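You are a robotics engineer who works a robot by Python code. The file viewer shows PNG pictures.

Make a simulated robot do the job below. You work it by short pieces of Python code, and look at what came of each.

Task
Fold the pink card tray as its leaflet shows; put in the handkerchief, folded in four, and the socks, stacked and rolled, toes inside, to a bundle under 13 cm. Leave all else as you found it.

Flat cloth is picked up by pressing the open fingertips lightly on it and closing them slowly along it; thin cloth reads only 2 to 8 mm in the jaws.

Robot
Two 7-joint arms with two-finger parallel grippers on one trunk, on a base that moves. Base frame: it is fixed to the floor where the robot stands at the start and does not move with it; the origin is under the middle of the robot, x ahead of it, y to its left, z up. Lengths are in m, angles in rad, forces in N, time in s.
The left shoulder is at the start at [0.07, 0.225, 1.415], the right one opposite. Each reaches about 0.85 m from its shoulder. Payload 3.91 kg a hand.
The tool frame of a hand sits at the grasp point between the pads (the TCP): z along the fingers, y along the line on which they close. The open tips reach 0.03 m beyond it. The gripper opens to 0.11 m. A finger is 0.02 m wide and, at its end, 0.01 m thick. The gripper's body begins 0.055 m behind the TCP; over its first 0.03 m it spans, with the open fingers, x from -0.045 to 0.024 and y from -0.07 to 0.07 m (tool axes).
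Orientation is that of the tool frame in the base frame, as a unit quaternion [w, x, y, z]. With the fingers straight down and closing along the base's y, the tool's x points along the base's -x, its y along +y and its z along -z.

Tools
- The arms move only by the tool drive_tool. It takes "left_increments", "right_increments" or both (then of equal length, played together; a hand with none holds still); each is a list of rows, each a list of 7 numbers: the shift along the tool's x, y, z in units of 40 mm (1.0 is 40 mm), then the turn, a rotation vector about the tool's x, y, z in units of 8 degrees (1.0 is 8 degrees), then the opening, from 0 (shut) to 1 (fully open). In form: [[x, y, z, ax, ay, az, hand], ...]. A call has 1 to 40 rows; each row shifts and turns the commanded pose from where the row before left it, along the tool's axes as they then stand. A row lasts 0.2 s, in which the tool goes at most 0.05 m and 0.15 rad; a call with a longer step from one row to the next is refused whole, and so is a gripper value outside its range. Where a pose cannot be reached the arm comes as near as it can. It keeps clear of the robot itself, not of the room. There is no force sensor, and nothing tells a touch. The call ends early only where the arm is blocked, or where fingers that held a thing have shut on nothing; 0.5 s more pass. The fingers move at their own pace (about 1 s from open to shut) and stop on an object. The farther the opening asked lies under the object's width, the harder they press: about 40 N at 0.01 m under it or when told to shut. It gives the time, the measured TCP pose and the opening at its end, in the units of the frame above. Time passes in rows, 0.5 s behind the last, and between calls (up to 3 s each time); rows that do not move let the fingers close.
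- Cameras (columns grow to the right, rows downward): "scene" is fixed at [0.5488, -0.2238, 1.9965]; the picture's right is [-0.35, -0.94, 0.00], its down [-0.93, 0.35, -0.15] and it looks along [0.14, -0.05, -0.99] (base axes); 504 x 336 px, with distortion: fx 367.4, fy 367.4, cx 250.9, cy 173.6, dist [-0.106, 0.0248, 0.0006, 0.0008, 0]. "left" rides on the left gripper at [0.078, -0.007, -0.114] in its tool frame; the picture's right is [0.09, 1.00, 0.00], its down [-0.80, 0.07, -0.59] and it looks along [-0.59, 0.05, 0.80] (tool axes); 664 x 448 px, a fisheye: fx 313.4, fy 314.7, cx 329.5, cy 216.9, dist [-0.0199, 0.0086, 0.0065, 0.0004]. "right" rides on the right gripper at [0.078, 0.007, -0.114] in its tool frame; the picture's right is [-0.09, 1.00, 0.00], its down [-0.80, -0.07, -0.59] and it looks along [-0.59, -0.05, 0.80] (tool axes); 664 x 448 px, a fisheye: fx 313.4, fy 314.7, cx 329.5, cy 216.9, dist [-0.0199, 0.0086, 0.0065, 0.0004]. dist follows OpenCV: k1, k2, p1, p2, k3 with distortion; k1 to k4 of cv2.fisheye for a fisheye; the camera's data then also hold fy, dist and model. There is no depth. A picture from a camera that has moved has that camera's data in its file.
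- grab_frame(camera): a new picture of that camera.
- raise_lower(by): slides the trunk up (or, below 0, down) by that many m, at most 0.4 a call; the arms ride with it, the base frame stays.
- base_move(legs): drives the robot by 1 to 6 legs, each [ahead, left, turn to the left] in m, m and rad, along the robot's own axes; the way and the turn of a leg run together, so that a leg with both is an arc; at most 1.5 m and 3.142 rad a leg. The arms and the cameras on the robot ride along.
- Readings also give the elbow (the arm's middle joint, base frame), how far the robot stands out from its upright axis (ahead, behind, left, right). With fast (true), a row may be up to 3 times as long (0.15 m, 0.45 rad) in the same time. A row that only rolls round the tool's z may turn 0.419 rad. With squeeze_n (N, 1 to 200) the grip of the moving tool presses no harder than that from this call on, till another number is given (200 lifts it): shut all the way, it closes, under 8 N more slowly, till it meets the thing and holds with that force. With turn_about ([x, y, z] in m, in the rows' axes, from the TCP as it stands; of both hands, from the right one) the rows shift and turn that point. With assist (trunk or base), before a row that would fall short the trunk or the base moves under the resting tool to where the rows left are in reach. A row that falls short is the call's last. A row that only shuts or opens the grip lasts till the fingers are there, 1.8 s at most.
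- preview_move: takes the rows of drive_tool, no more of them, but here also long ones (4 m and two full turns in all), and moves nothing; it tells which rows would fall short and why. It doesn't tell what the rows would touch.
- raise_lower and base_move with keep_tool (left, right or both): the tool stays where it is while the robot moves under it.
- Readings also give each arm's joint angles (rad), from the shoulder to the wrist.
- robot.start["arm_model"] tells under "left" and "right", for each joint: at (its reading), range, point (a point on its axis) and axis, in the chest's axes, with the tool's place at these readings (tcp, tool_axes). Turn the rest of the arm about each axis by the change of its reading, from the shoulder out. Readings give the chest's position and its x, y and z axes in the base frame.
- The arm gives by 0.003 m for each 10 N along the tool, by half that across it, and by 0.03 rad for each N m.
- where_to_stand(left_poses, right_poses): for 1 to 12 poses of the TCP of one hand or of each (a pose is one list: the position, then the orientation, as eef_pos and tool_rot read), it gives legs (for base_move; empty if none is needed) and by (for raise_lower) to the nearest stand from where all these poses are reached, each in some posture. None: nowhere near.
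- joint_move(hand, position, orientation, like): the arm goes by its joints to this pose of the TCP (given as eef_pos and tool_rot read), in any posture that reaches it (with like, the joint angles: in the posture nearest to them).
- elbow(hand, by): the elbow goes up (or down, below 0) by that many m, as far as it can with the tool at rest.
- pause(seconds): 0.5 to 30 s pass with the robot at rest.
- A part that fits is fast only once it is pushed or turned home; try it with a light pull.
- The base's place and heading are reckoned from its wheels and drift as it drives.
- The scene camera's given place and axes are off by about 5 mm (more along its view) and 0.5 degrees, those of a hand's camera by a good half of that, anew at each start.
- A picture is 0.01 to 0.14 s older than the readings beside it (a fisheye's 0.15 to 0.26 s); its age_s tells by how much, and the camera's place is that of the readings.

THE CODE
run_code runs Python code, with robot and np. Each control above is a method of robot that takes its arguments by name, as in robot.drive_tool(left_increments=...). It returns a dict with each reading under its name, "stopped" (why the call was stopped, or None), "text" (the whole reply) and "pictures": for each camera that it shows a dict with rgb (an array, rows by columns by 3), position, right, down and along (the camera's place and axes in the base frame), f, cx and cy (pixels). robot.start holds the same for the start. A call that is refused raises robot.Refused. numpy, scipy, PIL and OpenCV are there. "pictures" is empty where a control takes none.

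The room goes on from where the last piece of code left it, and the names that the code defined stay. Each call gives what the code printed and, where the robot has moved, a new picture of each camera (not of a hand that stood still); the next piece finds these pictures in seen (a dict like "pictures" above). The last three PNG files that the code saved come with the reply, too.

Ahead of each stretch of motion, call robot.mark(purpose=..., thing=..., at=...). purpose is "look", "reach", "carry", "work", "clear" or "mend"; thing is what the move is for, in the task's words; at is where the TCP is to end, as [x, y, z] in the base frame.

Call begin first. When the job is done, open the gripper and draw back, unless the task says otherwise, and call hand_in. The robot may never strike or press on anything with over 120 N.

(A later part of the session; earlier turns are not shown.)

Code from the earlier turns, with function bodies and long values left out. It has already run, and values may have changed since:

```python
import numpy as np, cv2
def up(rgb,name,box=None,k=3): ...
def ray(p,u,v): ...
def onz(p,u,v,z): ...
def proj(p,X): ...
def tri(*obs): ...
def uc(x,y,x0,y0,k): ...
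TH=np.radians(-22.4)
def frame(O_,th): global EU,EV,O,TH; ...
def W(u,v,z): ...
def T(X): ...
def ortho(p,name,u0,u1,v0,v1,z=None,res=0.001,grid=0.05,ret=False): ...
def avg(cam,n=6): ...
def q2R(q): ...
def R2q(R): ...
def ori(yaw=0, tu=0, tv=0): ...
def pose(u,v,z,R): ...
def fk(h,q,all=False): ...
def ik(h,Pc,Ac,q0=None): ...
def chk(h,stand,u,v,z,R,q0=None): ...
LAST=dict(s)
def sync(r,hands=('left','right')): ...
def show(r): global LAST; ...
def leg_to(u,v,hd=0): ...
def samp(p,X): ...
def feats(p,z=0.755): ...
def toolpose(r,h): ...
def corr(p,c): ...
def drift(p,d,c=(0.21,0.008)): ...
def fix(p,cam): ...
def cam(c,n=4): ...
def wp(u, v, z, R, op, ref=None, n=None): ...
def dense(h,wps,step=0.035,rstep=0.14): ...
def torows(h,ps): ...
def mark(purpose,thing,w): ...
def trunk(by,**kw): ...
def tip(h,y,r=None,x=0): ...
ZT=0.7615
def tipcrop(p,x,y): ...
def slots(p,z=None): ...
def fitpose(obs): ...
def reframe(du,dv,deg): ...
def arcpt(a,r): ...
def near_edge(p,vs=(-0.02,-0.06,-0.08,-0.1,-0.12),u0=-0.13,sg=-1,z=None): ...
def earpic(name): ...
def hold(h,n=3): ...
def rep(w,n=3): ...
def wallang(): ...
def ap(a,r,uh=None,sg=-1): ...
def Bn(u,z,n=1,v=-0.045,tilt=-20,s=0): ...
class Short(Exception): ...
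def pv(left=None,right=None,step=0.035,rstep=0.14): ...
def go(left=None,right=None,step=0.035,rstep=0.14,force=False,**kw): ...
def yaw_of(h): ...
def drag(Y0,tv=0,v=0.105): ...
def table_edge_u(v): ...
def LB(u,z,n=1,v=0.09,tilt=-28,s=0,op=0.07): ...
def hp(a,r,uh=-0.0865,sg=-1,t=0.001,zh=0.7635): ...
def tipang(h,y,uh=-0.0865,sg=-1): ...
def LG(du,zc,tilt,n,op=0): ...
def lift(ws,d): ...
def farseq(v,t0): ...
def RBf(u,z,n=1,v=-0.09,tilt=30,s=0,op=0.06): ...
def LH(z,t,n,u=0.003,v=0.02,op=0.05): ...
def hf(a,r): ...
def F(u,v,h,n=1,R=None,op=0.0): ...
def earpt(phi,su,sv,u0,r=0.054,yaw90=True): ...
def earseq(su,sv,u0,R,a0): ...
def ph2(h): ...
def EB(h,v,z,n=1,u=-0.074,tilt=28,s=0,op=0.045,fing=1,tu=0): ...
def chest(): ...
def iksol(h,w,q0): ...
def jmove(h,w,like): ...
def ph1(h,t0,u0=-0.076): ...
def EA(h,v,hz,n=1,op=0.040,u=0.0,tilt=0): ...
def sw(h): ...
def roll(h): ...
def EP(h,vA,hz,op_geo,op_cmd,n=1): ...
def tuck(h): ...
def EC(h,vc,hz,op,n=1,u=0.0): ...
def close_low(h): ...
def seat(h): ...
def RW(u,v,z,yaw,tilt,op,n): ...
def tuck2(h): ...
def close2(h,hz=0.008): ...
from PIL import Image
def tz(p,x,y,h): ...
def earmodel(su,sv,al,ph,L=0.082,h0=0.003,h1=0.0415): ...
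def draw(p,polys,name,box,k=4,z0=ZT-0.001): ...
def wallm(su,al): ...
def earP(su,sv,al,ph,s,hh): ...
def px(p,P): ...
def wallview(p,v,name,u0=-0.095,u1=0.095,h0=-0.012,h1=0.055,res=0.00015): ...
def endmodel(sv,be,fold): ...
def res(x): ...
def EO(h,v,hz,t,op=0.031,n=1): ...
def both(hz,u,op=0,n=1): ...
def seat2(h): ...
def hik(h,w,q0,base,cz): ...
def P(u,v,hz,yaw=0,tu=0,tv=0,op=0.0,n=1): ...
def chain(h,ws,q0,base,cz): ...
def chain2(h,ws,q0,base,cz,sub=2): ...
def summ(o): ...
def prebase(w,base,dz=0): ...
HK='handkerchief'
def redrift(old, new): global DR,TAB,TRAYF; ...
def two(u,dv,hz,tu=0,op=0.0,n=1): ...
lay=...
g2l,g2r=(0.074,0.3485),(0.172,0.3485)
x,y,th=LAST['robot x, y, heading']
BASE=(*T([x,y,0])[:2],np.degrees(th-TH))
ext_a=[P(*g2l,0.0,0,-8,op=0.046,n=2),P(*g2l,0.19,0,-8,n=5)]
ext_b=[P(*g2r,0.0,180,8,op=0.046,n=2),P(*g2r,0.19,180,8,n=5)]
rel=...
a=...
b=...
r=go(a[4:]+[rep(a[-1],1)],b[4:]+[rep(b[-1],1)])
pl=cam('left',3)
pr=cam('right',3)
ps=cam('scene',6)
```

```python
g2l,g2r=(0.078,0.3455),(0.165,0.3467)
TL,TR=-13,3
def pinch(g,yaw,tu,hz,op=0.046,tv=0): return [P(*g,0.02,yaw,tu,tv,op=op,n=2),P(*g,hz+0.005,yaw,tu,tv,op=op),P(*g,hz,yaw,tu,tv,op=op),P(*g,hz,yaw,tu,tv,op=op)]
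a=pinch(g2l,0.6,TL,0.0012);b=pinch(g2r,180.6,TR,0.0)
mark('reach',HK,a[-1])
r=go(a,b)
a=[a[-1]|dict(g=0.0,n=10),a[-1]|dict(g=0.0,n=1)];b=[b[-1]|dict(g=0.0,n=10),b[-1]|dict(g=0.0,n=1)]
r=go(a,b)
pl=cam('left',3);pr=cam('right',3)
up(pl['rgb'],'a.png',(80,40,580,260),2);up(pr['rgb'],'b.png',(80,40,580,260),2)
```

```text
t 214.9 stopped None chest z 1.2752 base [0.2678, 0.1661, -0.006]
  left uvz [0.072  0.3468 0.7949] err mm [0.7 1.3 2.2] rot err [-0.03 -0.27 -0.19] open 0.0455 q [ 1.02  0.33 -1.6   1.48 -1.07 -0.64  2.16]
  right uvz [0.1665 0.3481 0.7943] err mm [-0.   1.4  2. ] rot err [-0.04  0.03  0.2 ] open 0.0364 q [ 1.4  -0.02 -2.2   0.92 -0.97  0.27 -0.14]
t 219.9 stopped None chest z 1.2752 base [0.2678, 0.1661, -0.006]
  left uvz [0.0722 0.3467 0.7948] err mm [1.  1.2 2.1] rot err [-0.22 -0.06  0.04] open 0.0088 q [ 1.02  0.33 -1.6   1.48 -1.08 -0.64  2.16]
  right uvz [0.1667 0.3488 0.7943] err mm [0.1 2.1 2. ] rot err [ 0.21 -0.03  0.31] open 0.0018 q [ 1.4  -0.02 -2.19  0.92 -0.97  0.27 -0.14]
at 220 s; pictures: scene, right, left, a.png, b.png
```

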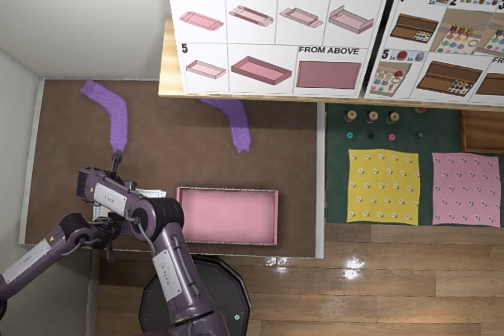

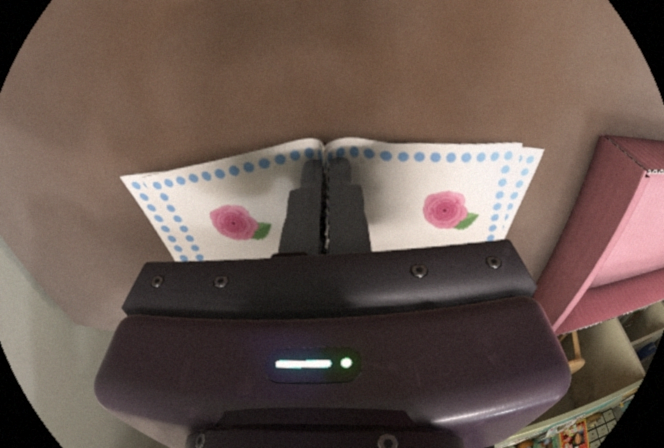

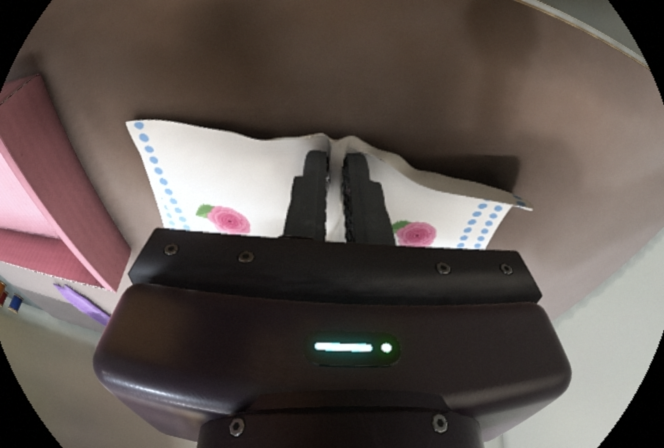

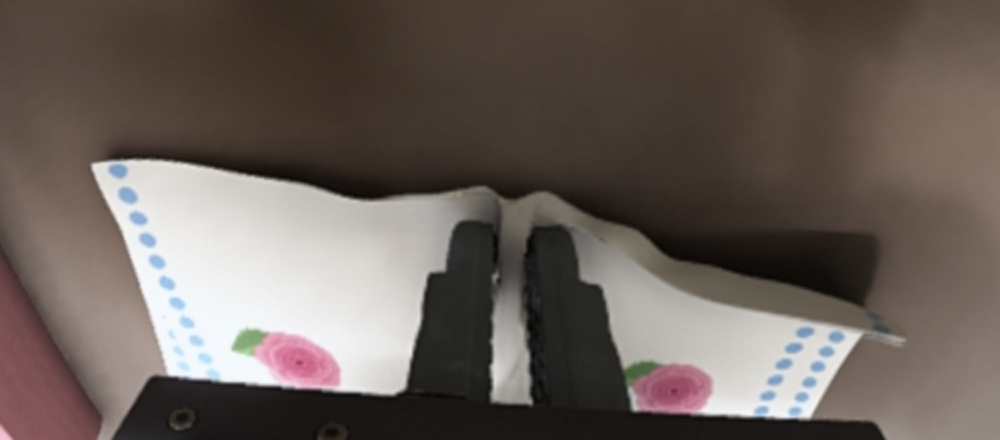

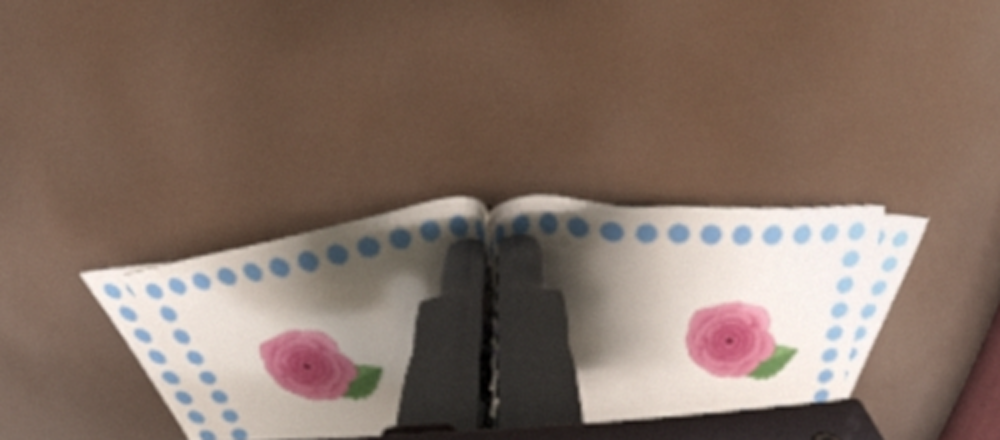

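```python
def two2(du,dv,hz,tv=0,op=0.0,n=1,dh=0):
    return P(g2l[0]+du,g2l[1]+dv,hz+0.001,0.6,TL,tv,op=op,n=n),P(g2r[0]+du,g2r[1]+dv,hz+dh,180.6,TR,tv,op=op,n=n)
seq=[two2(0,0,0.012),two2(0,0,0.03),two2(0,0,0.05),two2(0,0,0.055)]
mark('work',HK,two2(0,0,0.15)[0])
r=go([a for a,b in seq],[b for a,b in seq])
pl=cam('left',3);pr=cam('right',3)
up(pl['rgb'],'a.png',(130,0,530,260),2.5);up(pr['rgb'],'b.png',(130,0,530,260),2.5)
```

```text
t 221.1 stopped None chest z 1.275 base [0.2678, 0.1661, -0.006]
  left uvz [0.0715 0.347  0.8472] err mm [ 0.2  1.5 -0.3] rot err [-0.02  0.1   0.06] open 0.0086 q [ 1.09  0.35 -1.53  1.6  -1.25 -0.62  2.3 ]
  right uvz [0.1669 0.3477 0.8473] err mm [0.4 1.  0. ] rot err [0.02 0.28 0.2 ] open 0.0018 q [ 1.52  0.06 -2.13  1.08 -1.05  0.26 -0.1 ]
at 221 s; pictures: scene, right, left, a.png, b.png
```

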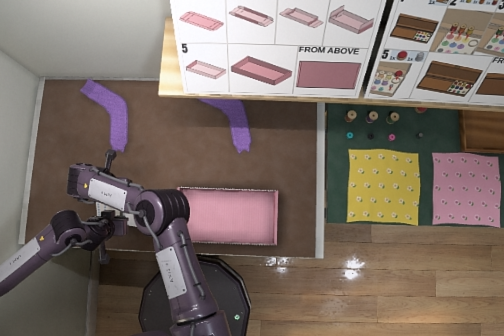

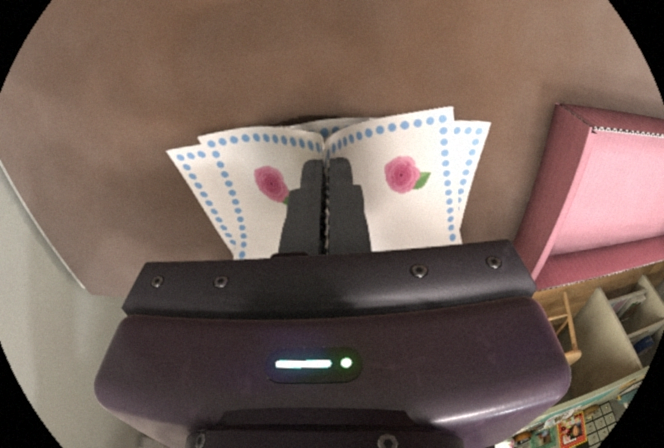

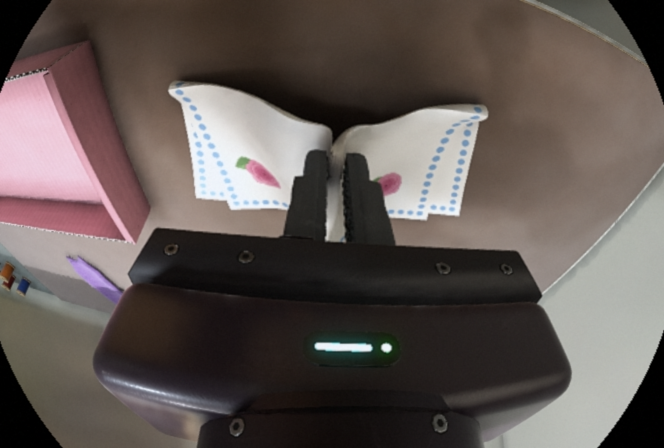

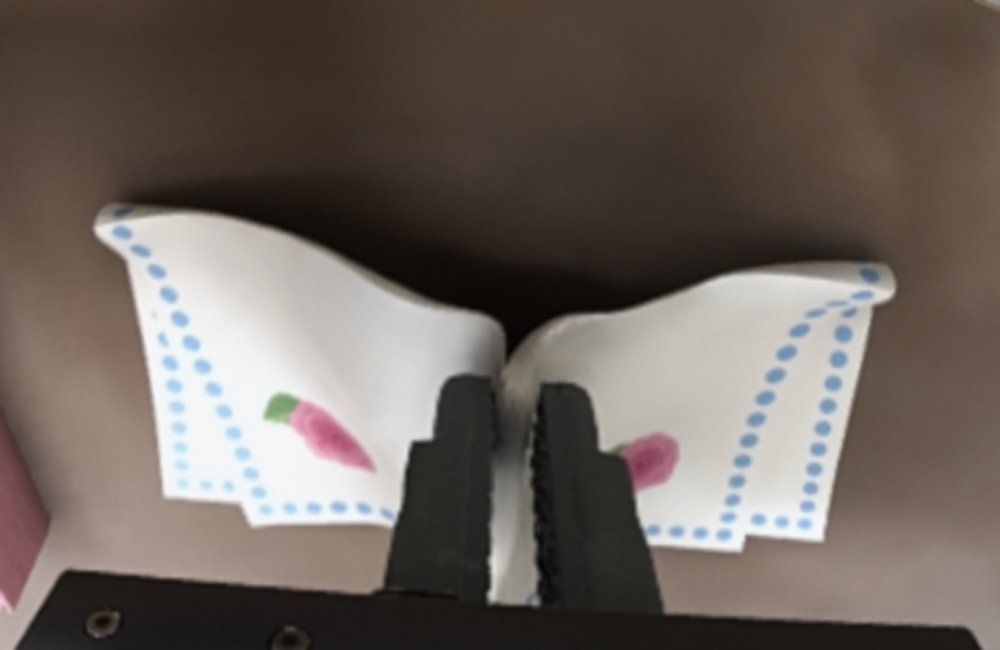

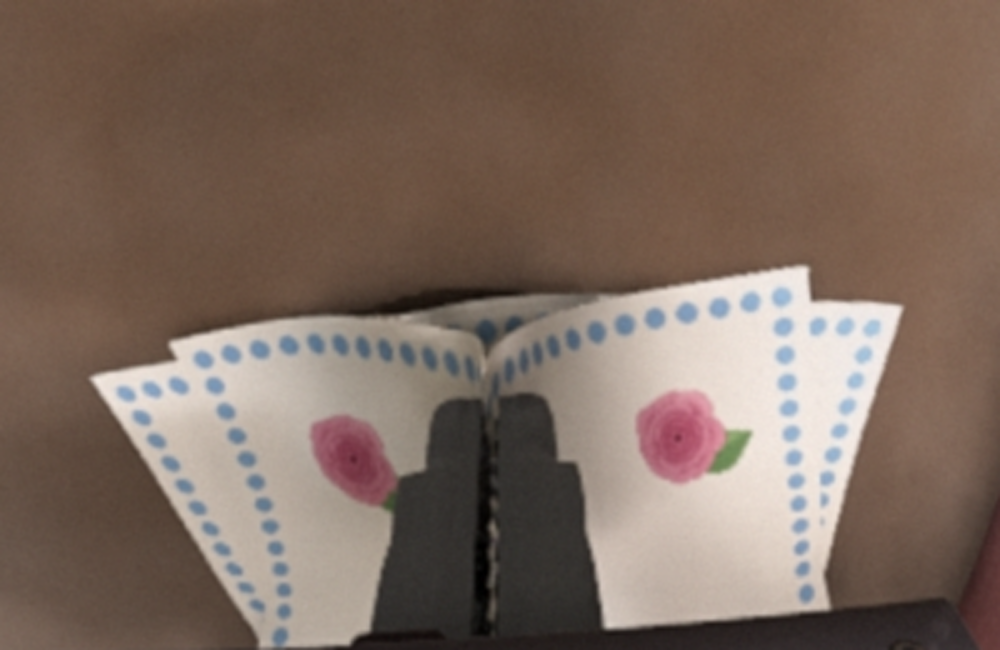

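```python
a=[P(0.078,0.3455,0.072,0.6,-13),P(0.078,0.3455,0.088,0.6,-13),P(0.078,0.3455,0.10,0.6,-13),P(0.078,0.3455,0.104,0.6,-13),P(0.078,0.3455,0.104,0.6,-13)]
b=[P(0.161,0.3467,0.052,180.6,7),P(0.154,0.3467,0.050,180.6,11),P(0.147,0.3467,0.049,180.6,14),P(0.144,0.3467,0.049,180.6,15),P(0.144,0.3467,0.049,180.6,15)]
mark('mend',HK,b[-1])
r=go(a,b)
pl=cam('left',3);pr=cam('right',3)
up(pl['rgb'],'a.png',(130,0,530,260),2.5);up(pr['rgb'],'b.png',(130,0,530,260),2.5)
```

```text
t 222.5 stopped None chest z 1.2743 base [0.2678, 0.1661, -0.006]
  left uvz [0.072  0.3477 0.8935] err mm [ 0.8  2.2 -2. ] rot err [-0.02  0.1   0.06] open 0.0081 q [ 1.26  0.35 -1.6   1.69 -1.32 -0.49  2.46]
  right uvz [0.1504 0.3486 0.841 ] err mm [-1.4  1.9  0.7] rot err [ 0.04  0.51 -0.12] open 0.0018 q [ 1.46 -0.   -2.14  0.89 -1.1   0.52 -0.22]
at 222 s; pictures: scene, right, left, a.png, b.png
```

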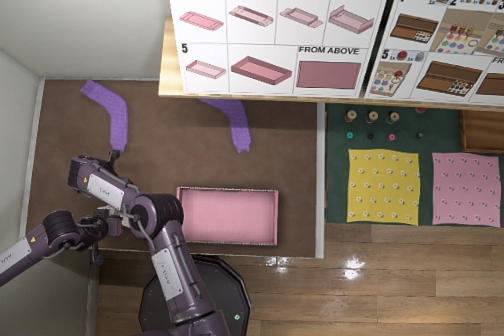

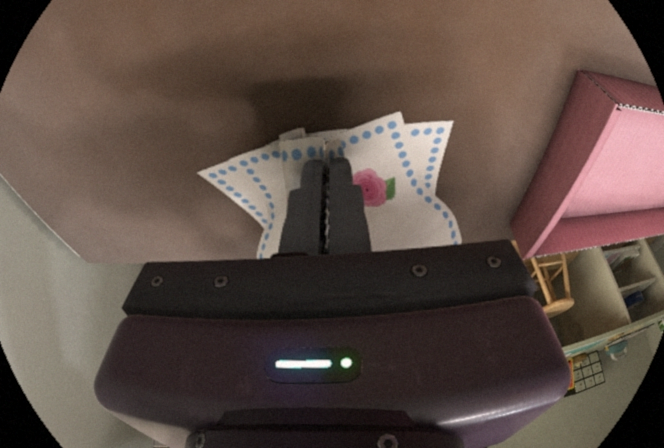

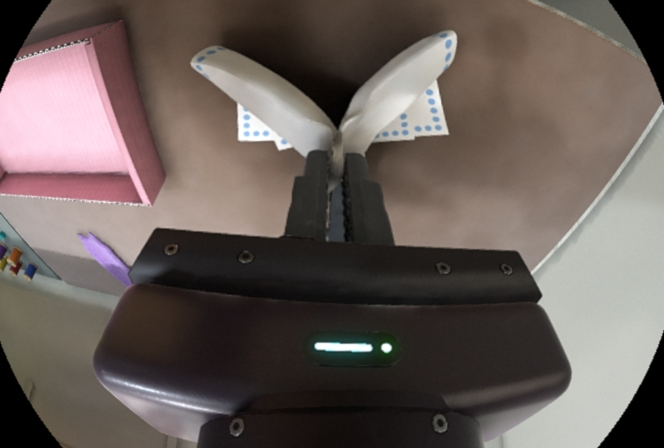

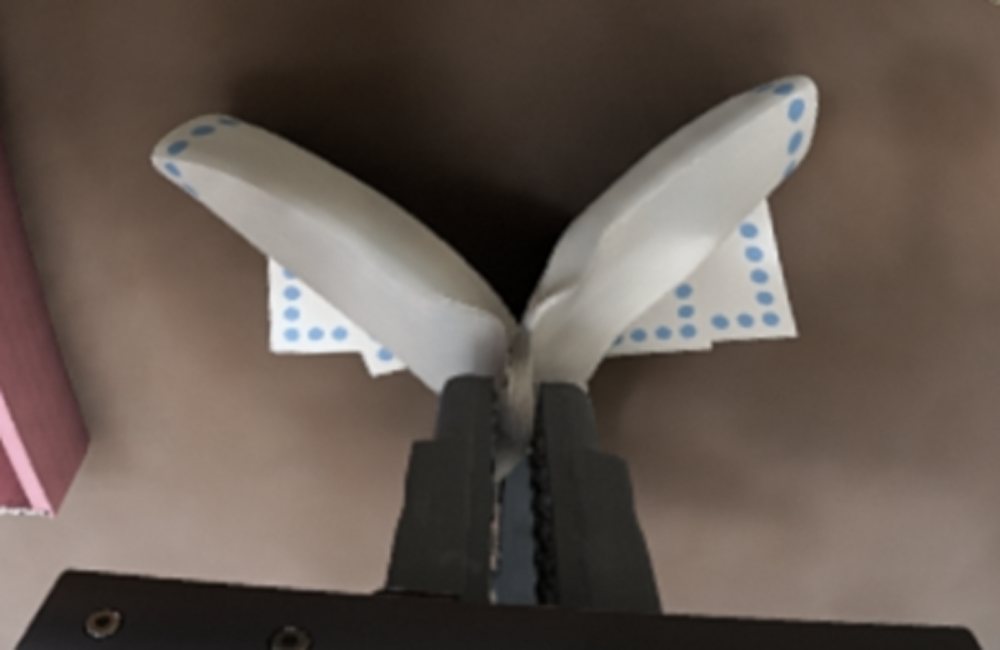

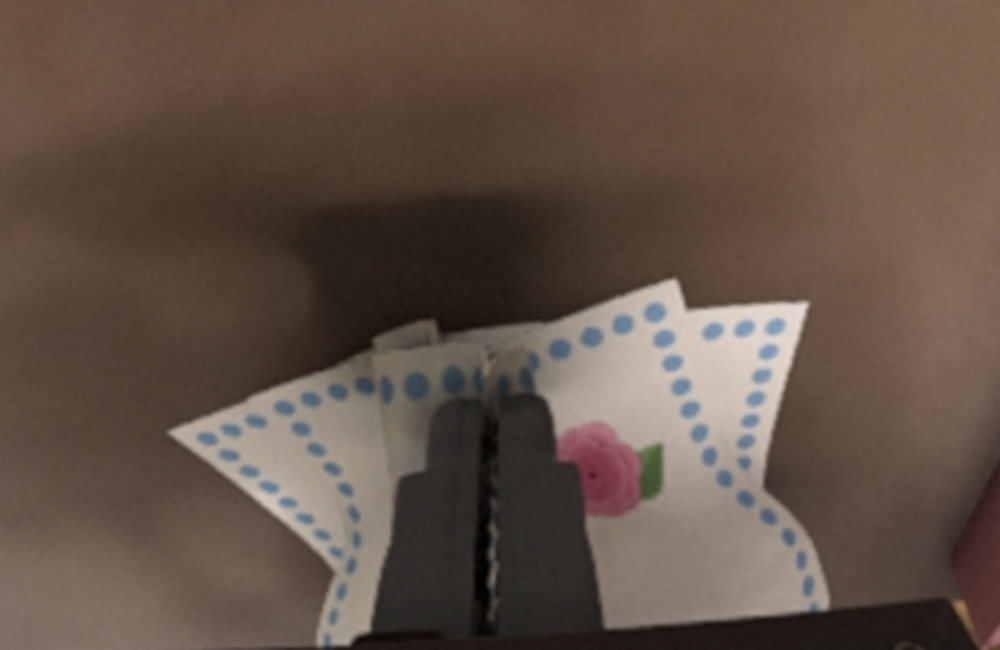

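```python
a=[P(0.078,0.3455,0.09,0.6,-13),P(0.078,0.3455,0.074,0.6,-13),P(0.078,0.3455,0.057,0.6,-13),P(0.078,0.3455,0.042,0.6,-13),P(0.078,0.3455,0.028,0.6,-13),P(0.078,0.3455,0.014,0.6,-13),P(0.078,0.3455,0.004,0.6,-13),P(0.078,0.3455,0.0022,0.6,-13),P(0.078,0.3455,0.0022,0.6,-13)]
b=[P(0.153,0.3467,0.052,180.6,11),P(0.161,0.3467,0.055,180.6,7),P(0.165,0.3467,0.052,180.6,3),P(0.165,0.3467,0.041,180.6,3),P(0.165,0.3467,0.027,180.6,3),P(0.165,0.3467,0.013,180.6,3),P(0.165,0.3467,0.003,180.6,3),P(0.165,0.3467,0.001,180.6,3),P(0.165,0.3467,0.001,180.6,3)]
mark('mend',HK,b[-1])
r=go(a,b)
pl=cam('left',3);pr=cam('right',3)
up(pl['rgb'],'a.png',(80,40,580,260),2);up(pr['rgb'],'b.png',(80,40,580,260),2)
```

```text
t 224.3 stopped None chest z 1.2751 base [0.2678, 0.1661, -0.006]
  left uvz [0.0724 0.3473 0.797 ] err mm [1.2 1.8 3.3] rot err [-0.08 -0.15  0.06] open 0.0081 q [ 1.12  0.31 -1.72  1.49 -1.04 -0.56  2.24]
  right uvz [0.1664 0.3487 0.7959] err mm [-0.2  2.   2.6] rot err [0.4  0.13 0.08] open 0.0018 q [ 1.4  -0.   -2.17  0.92 -0.98  0.25 -0.15]
at 224 s; pictures: scene, right, left, a.png, b.png
```

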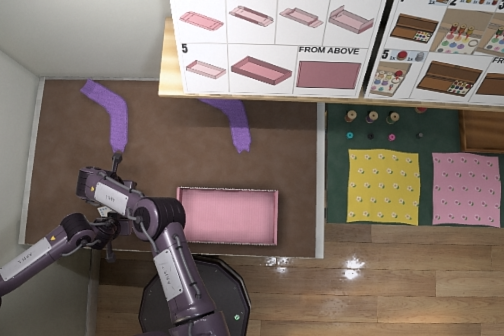

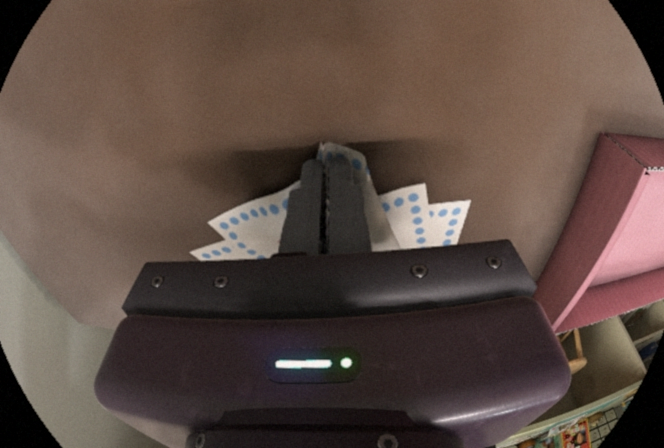

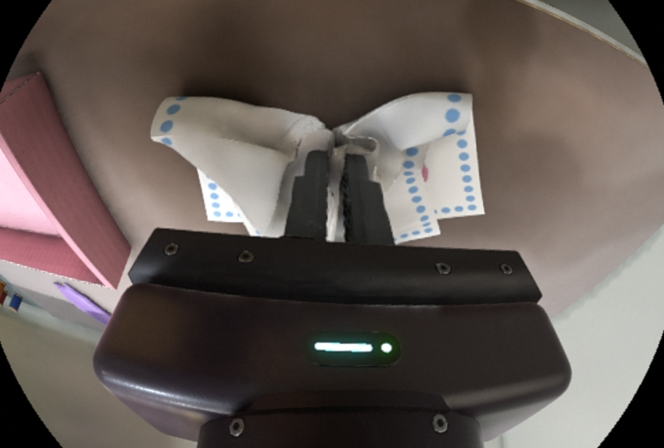

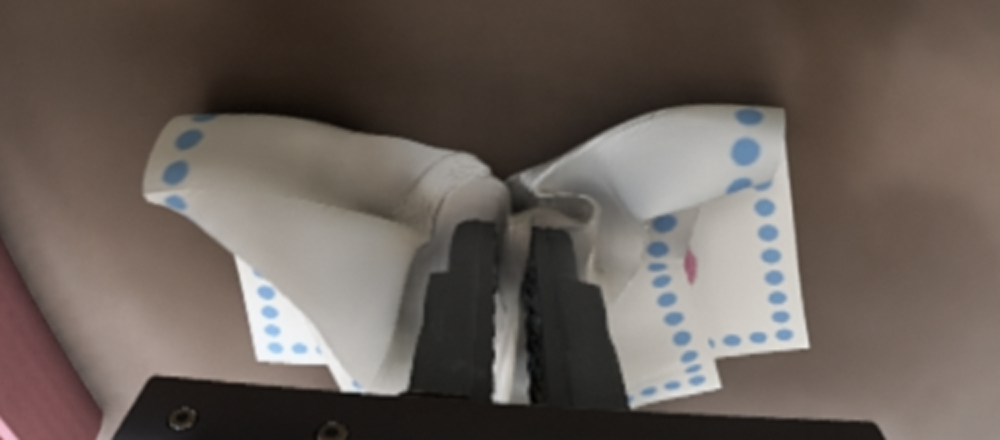

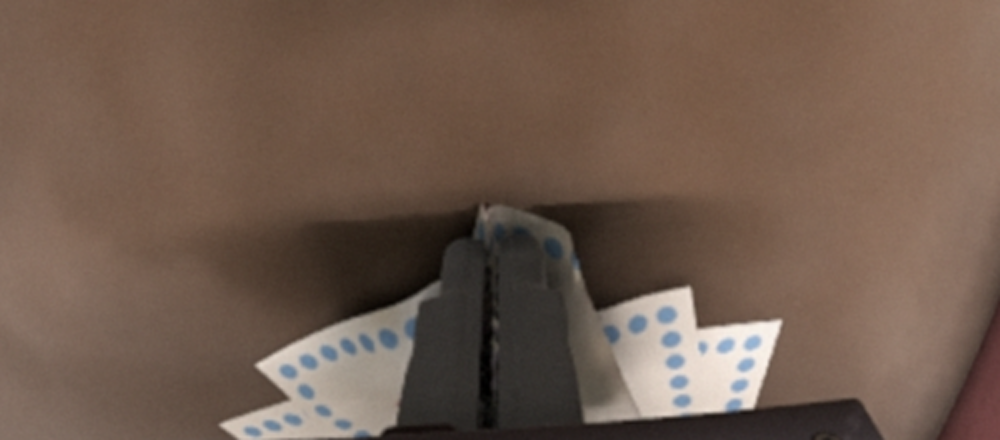

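```python
a=[P(0.078,0.3455,0.003,0.6,-13,op=0.012),P(0.078,0.3455,0.0025,0.6,-13,op=0.108,n=8),P(0.078,0.3455,0.004,0.6,-13,op=0.108,n=2),P(0.07,0.3455,0.04,0.6,-15,op=0.108),P(0.055,0.3455,0.085,0.6,-15,op=0.09,n=2)]
b=[P(0.165,0.3467,0.0016,180.6,3,op=0.012),P(0.165,0.3467,0.001,180.6,3,op=0.108,n=8),P(0.165,0.3467,0.003,180.6,3,op=0.108,n=2),P(0.168,0.3467,0.04,180.6,3,op=0.108),P(0.172,0.3467,0.085,180.6,3,op=0.09,n=2)]
mark('mend',HK,b[-1])
r=go(a+[rep(a[-1],2)],b+[rep(b[-1],2)])
pl=cam('left',3);pr=cam('right',3)
up(pl['rgb'],'a.png',(80,20,580,260),2.4);up(pr['rgb'],'b.png',(80,20,580,260),2.4)
i1,us,vs=ortho(pl,None,0.0,0.24,0.19,0.51,z=ZT,res=0.0005,ret=True);i2,_,_=ortho(pr,None,0.0,0.24,0.19,0.51,z=ZT,res=0.0005,ret=True)
Image.fromarray(np.hstack([i1,i2])).save('c.png')
```

```text
t 228.5 stopped None chest z 1.2754 base [0.2678, 0.1661, -0.006]
  left uvz [0.0477 0.3477 0.8758] err mm [ 0.5  2.2 -0.5] rot err [-0.18 -0.31 -0.25] open 0.0902 q [ 1.21  0.41 -1.64  1.79 -1.25 -0.59  2.46]
  right uvz [0.1736 0.3478 0.8765] err mm [ 0.1  1.1 -0.8] rot err [ 0.2  -0.03 -0.17] open 0.0902 q [ 1.58  0.08 -2.11  1.12 -1.08  0.28 -0.09]
at 228 s; pictures: scene, right, left, a.png, b.png, c.png
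```

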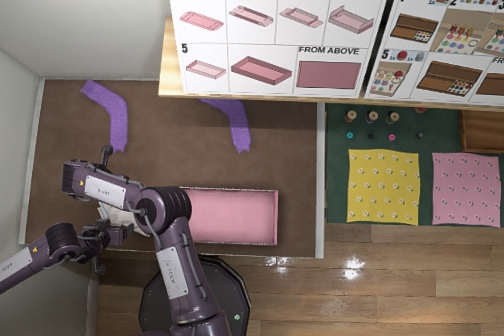

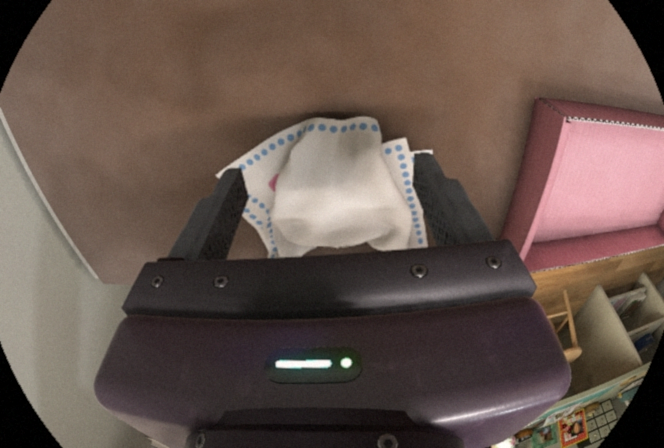

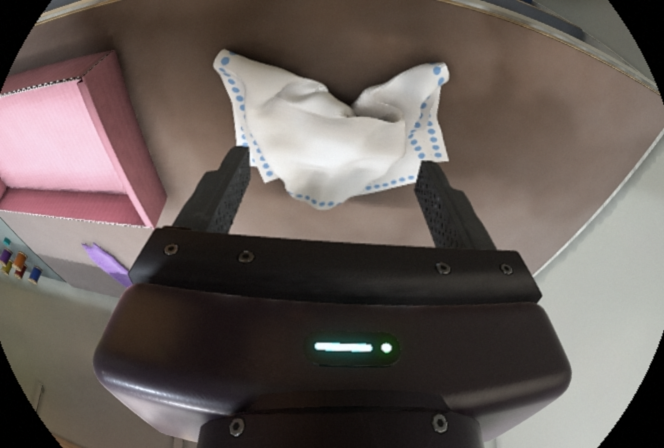

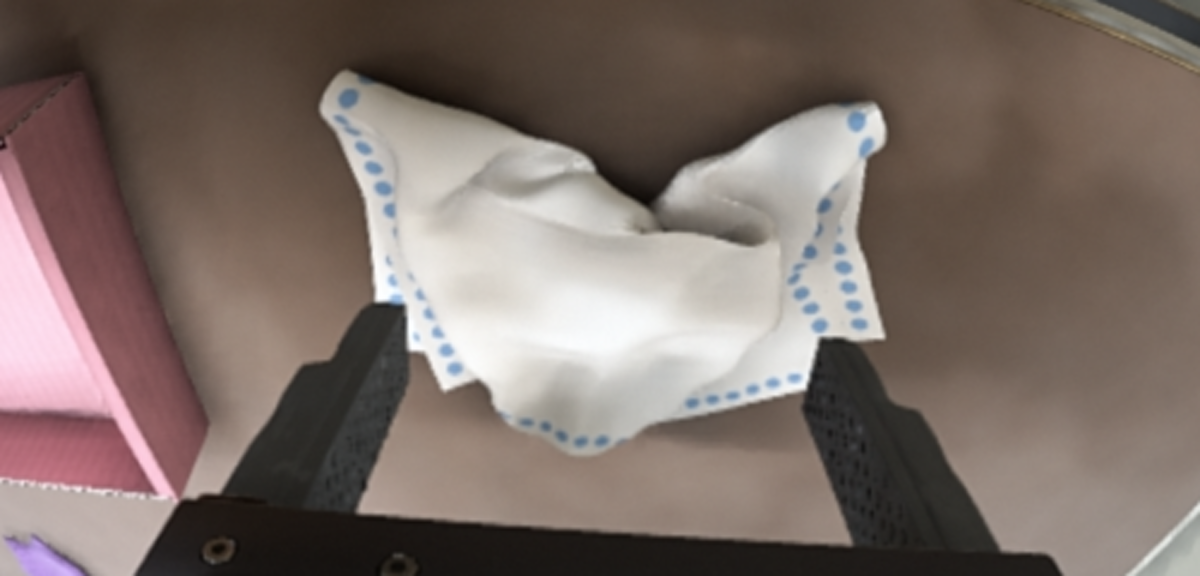

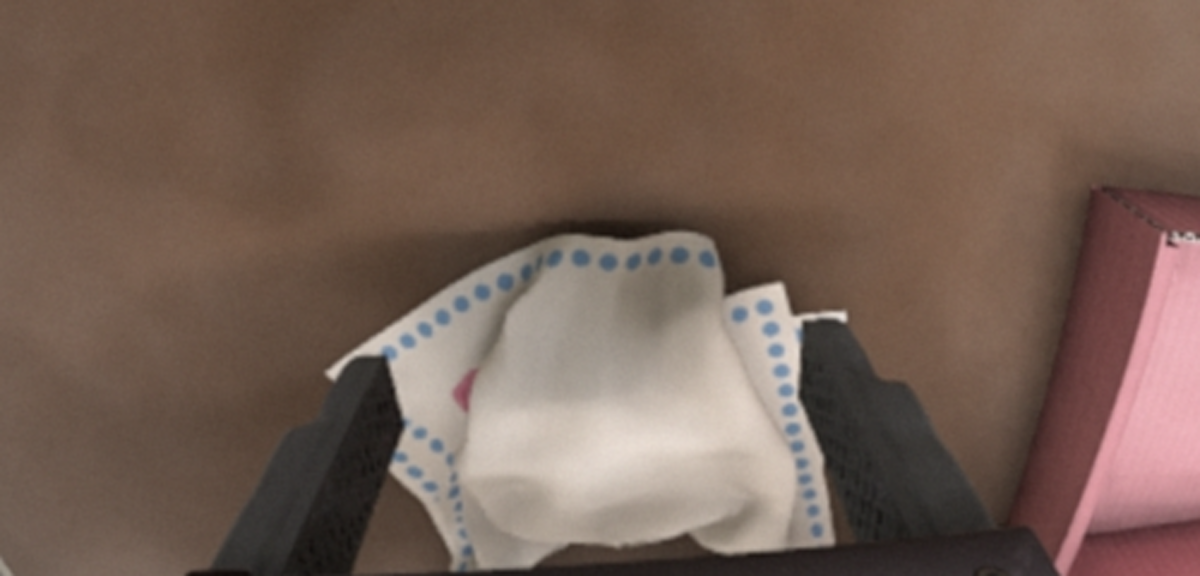

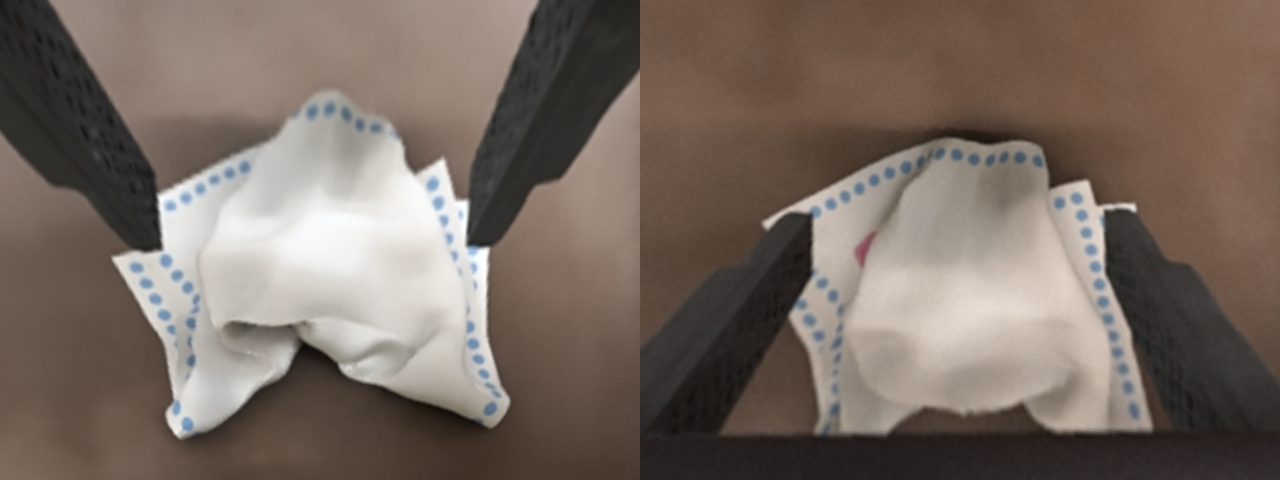

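```python
pl=cam('left',12);ps=cam('scene',12)
up(pl['rgb'],'a.png',(195,35,315,195),7);up(pl['rgb'],'b.png',(360,45,480,205),7)
ortho(ps,'c.png',-0.02,0.22,0.2,0.5,z=ZT,res=0.0004,grid=0.02)
print(T(pl['position']))
for xy in[(222,52),(444,66)]: print([np.round(T(onz(pl,*xy,ZT-0.002+hh))[:2],4) for hh in(0,0.01,0.02,0.03)])
```

```text
[-0.056   0.3389  0.9676]
[array([0.0296, 0.2628]), array([0.0255, 0.2665]), array([0.0213, 0.2701]), array([0.0172, 0.2738])]
[array([0.0244, 0.4219]), array([0.0205, 0.4179]), array([0.0166, 0.414 ]), array([0.0128, 0.41  ])]
at 228 s; pictures: a.png, b.png, c.png
```

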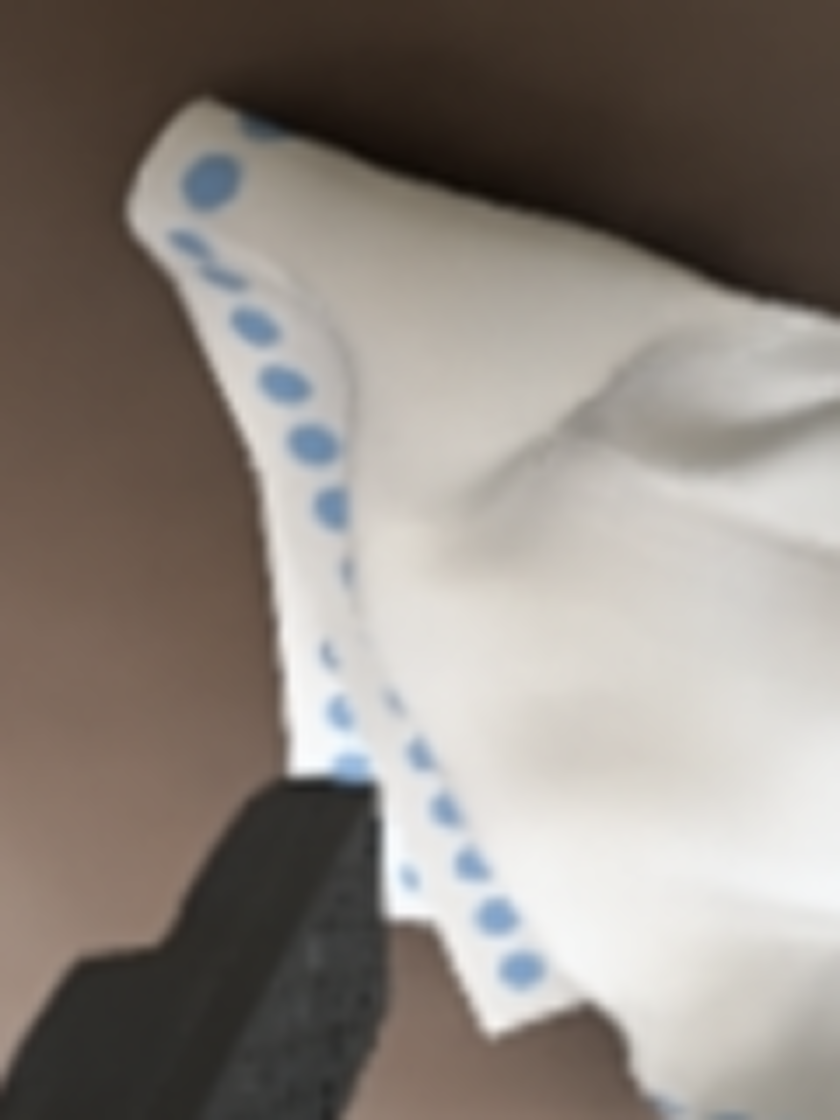

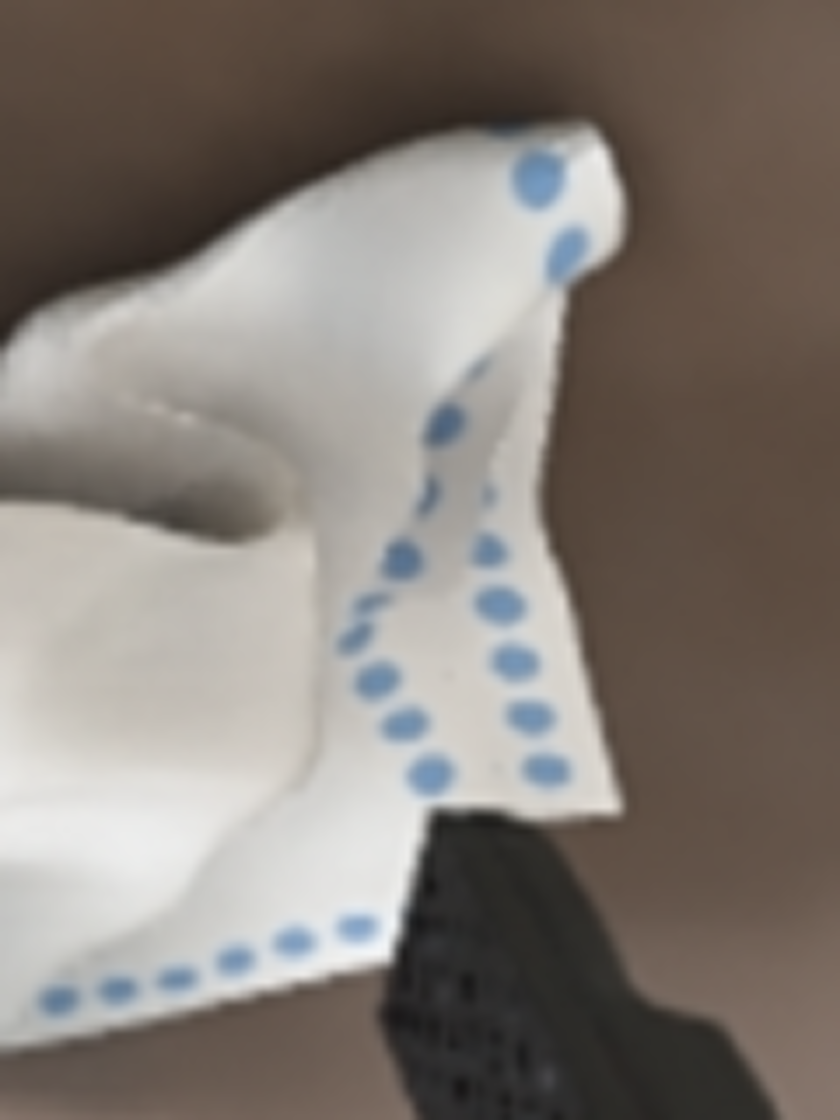

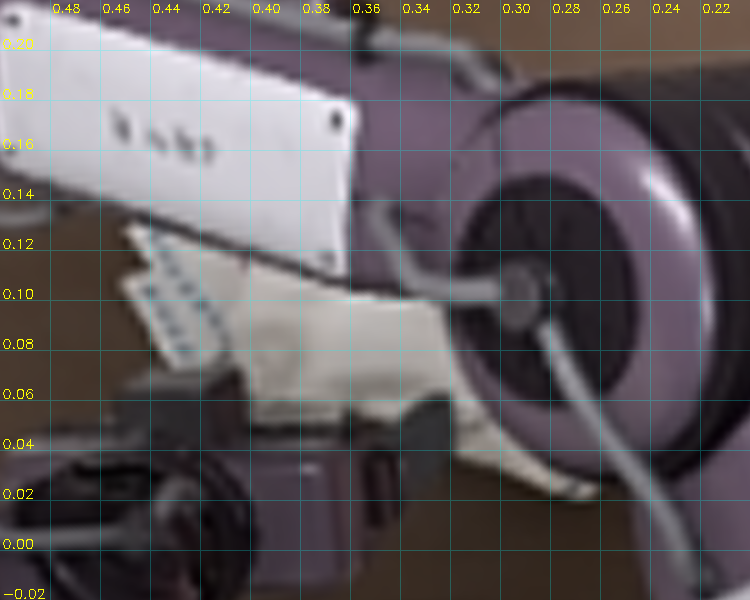

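```python
wl,wr=(0.031,0.402),(0.033,0.283)
a=[P(0.045,0.375,0.082,-24,-10,5,op=0.07,n=5),P(0.035,0.40,0.072,-48,-4,10,op=0.05,n=5),P(*wl,0.05,-70,0,12,op=0.044,n=4)]
b=[P(0.145,0.285,0.085,146,3,-5,op=0.07,n=5),P(0.085,0.265,0.075,110,1,-10,op=0.05,n=5),P(*wr,0.05,78,0,-12,op=0.044,n=4)]
print(pv(a+[P(*wl,0.004,-70,0,12,op=0.044)],b+[P(*wr,0.004,78,0,-12,op=0.044)]))
chain('left',a+[P(*wl,0.004,-70,0,12)],LAST['left_joint angles'],BASE,1.275);_=chain('right',b+[P(*wr,0.004,78,0,-12)],LAST['right_joint angles'],BASE,1.275)
```

```text
(15, 'every row is in reach')
   left [0.04  0.378 0.874] [ 1.34  0.5  -1.77  1.75 -1.11 -0.32  1.94] err 0.0 mm 0.0 deg elbow [-0.17  0.62  1.21]
   left [0.033 0.405 0.864] [ 1.4   0.55 -1.86  1.69 -1.04 -0.1   1.44] err 0.0 mm 0.0 deg elbow [-0.18  0.63  1.23]
   left [0.031 0.408 0.842] [ 1.36  0.51 -1.88  1.58 -1.04 -0.02  1.  ] err 0.0 mm 0.0 deg elbow [-0.17  0.63  1.21]
   left [0.031 0.408 0.796] [ 1.23  0.48 -1.83  1.46 -1.01 -0.08  0.9 ] err 0.0 mm 0.0 deg elbow [-0.18  0.62  1.18]
   right [0.147 0.282 0.877] [ 1.52  0.41 -1.96  1.46 -1.08  0.06  0.48] err 0.0 mm 0.0 deg elbow [0.11 0.   1.25]
   right [0.086 0.26  0.867] [ 1.39  0.6  -1.85  1.77 -1.05 -0.19  1.16] err 0.0 mm 0.0 deg elbow [ 0.1  -0.05  1.23]
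   right [0.033 0.277 0.842] [ 1.24  0.56 -1.79  1.83 -1.03 -0.37  1.76] err 0.0 mm 0.0 deg elbow [ 0.09 -0.05  1.19]
   right [0.033 0.277 0.796] [ 1.09  0.54 -1.75  1.71 -0.96 -0.44  1.62] err 0.0 mm 0.0 deg elbow [ 0.08 -0.05  1.15]
at 228 s; pictures: scene
```

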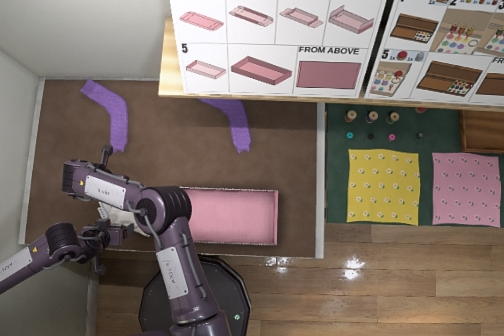

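```python
pl0=pl
mark('mend',HK,a[-1])
r=go(a+[rep(a[-1],1)],b+[rep(b[-1],1)])
pl=cam('left',5);pr=cam('right',5)
up(pl['rgb'],'a.png',(200,40,460,260),4);up(pr['rgb'],'b.png',(200,40,460,260),4)
```

```text
t 231.9 stopped None chest z 1.2754 base [0.2678, 0.1661, -0.006]
  left uvz [0.0319 0.4098 0.8412] err mm [ 0.9  1.6 -0.4] rot err [ 0.12  0.02 -0.15] open 0.0442 q [ 1.3   0.55 -1.78  1.61 -1.1  -0.09  0.98]
  right uvz [0.0326 0.2777 0.841 ] err mm [-0.4  1.  -0.6] rot err [-0.12  0.15  0.15] open 0.0439 q [ 1.24  0.56 -1.8   1.86 -1.03 -0.39  1.78]
at 232 s; pictures: scene, right, left, a.png, b.png
```

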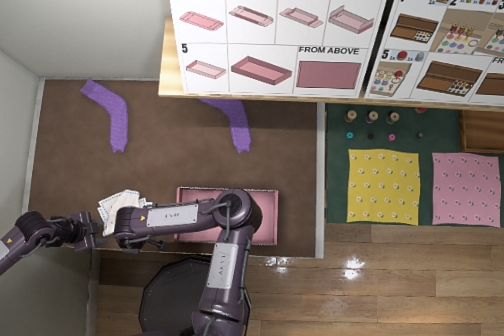

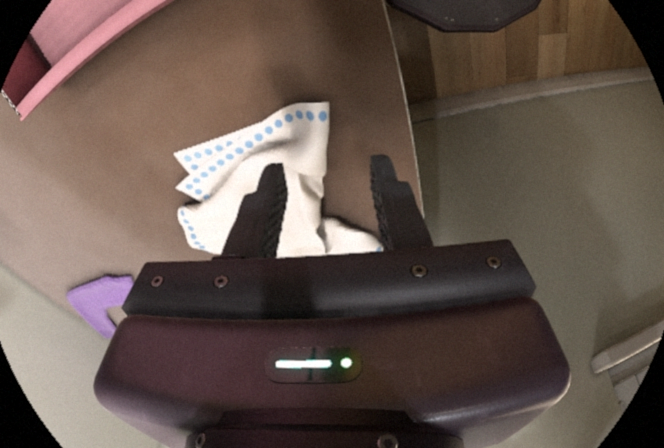

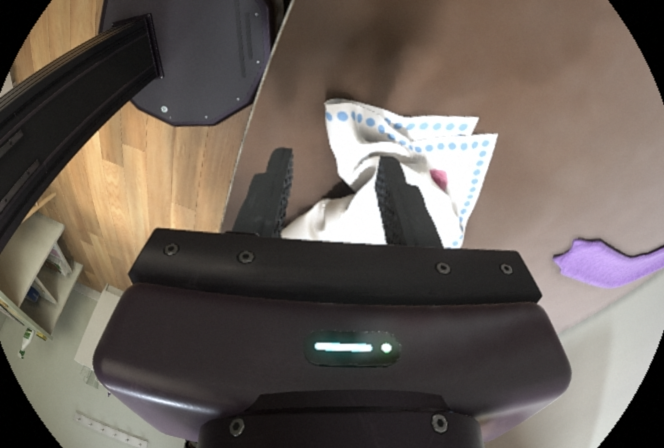

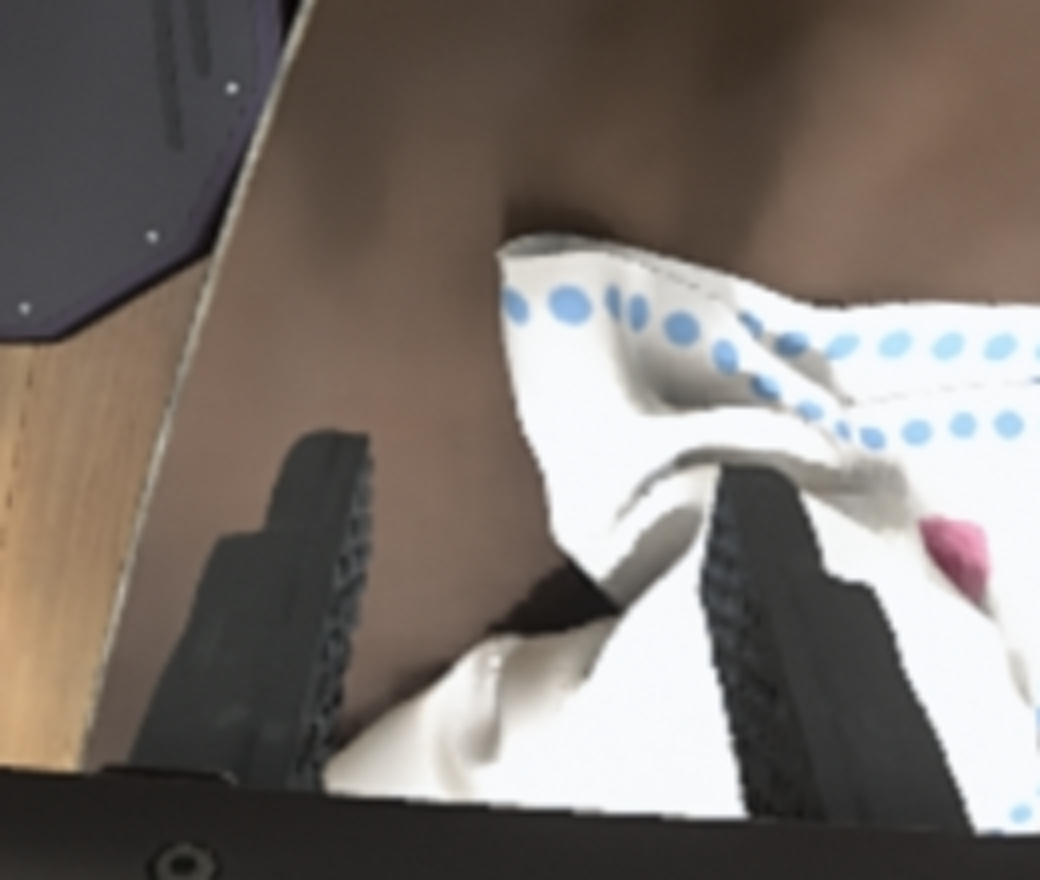

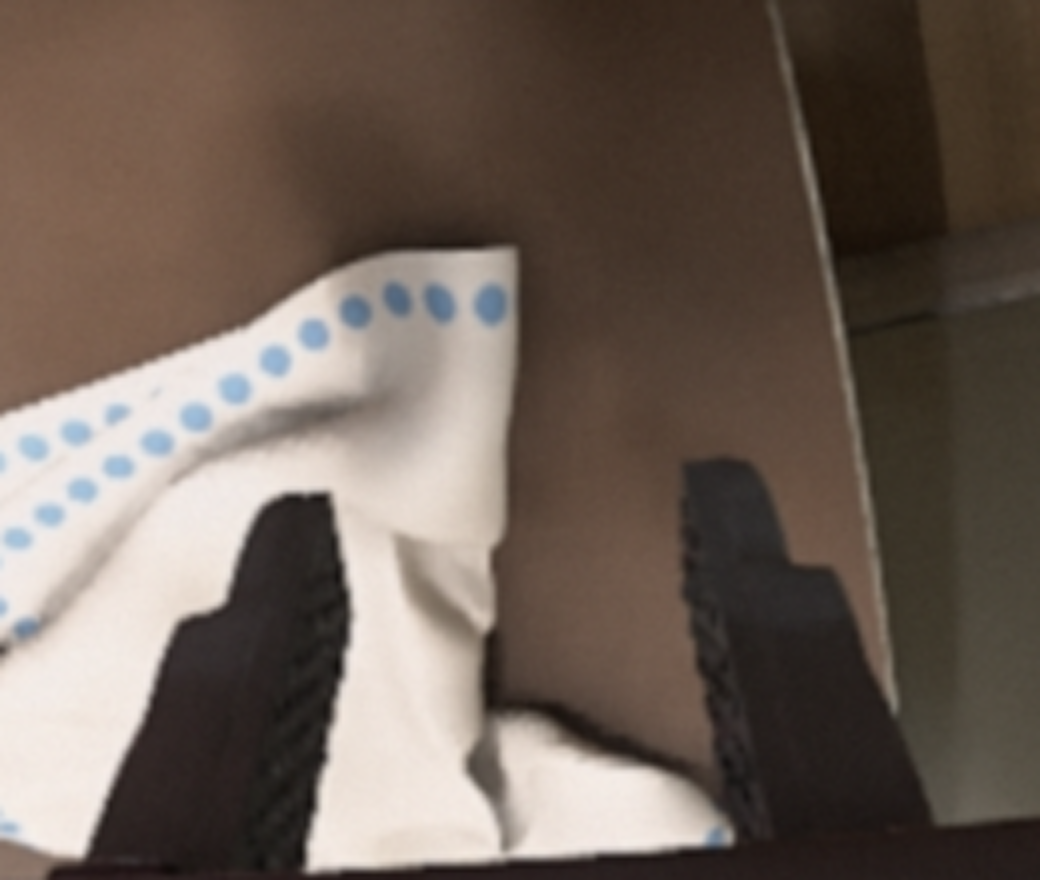

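```python
def c(x,y,k,x0,y0): return (x+0.5)/k-0.5+x0,(y+0.5)/k-0.5+y0
for nm,o0,p1,o1 in[('L15',c(538,178,7,360,45),pl,c(570,303,4,200,40)),('L14',c(567,253,7,360,45),pl,c(613,300,4,200,40)),('L16',c(510,130,7,360,45),pl,c(513,305,4,200,40)),('L11',c(445,425,7,360,45),pl,c(725,355,4,200,40)),('R15',c(212,182,7,195,35),pr,c(490,303,4,200,40)),('R14',c(188,243,7,195,35),pr,c(440,303,4,200,40)),('R12',c(254,325,7,195,35),pr,c(354,312,4,200,40)),('R10',c(312,443,7,195,35),pr,c(275,360,4,200,40))]:
    X,e=tri((pl0,*o0),(p1,*o1));print(nm,np.round(T(X)-[0,0,ZT-0.002],4),np.round(e,4))
ortho(pl,'a.png',-0.02,0.16,0.33,0.47,z=ZT+0.008,res=0.00025,grid=0.01);ortho(pr,'b.png',-0.02,0.16,0.22,0.36,z=ZT+0.008,res=0.00025,grid=0.01)
```

```text
L15 [0.0275 0.4126 0.0113] [0.0031 0.0031]
L14 [0.0333 0.4171 0.0137] [0.0024 0.0024]
L16 [0.0212 0.4082 0.0121] [0.0017 0.0017]
L11 [0.057  0.4126 0.0073] [0.0003 0.0003]
R15 [0.029  0.2696 0.015 ] [0.0009 0.0009]
R14 [0.0356 0.2667 0.0157] [0.0007 0.0007]
R12 [0.0505 0.2692 0.0053] [0.0007 0.0007]
R10 [0.0662 0.2739 0.0036] [0.0008 0.0008]
at 232 s; pictures: a.png, b.png
```

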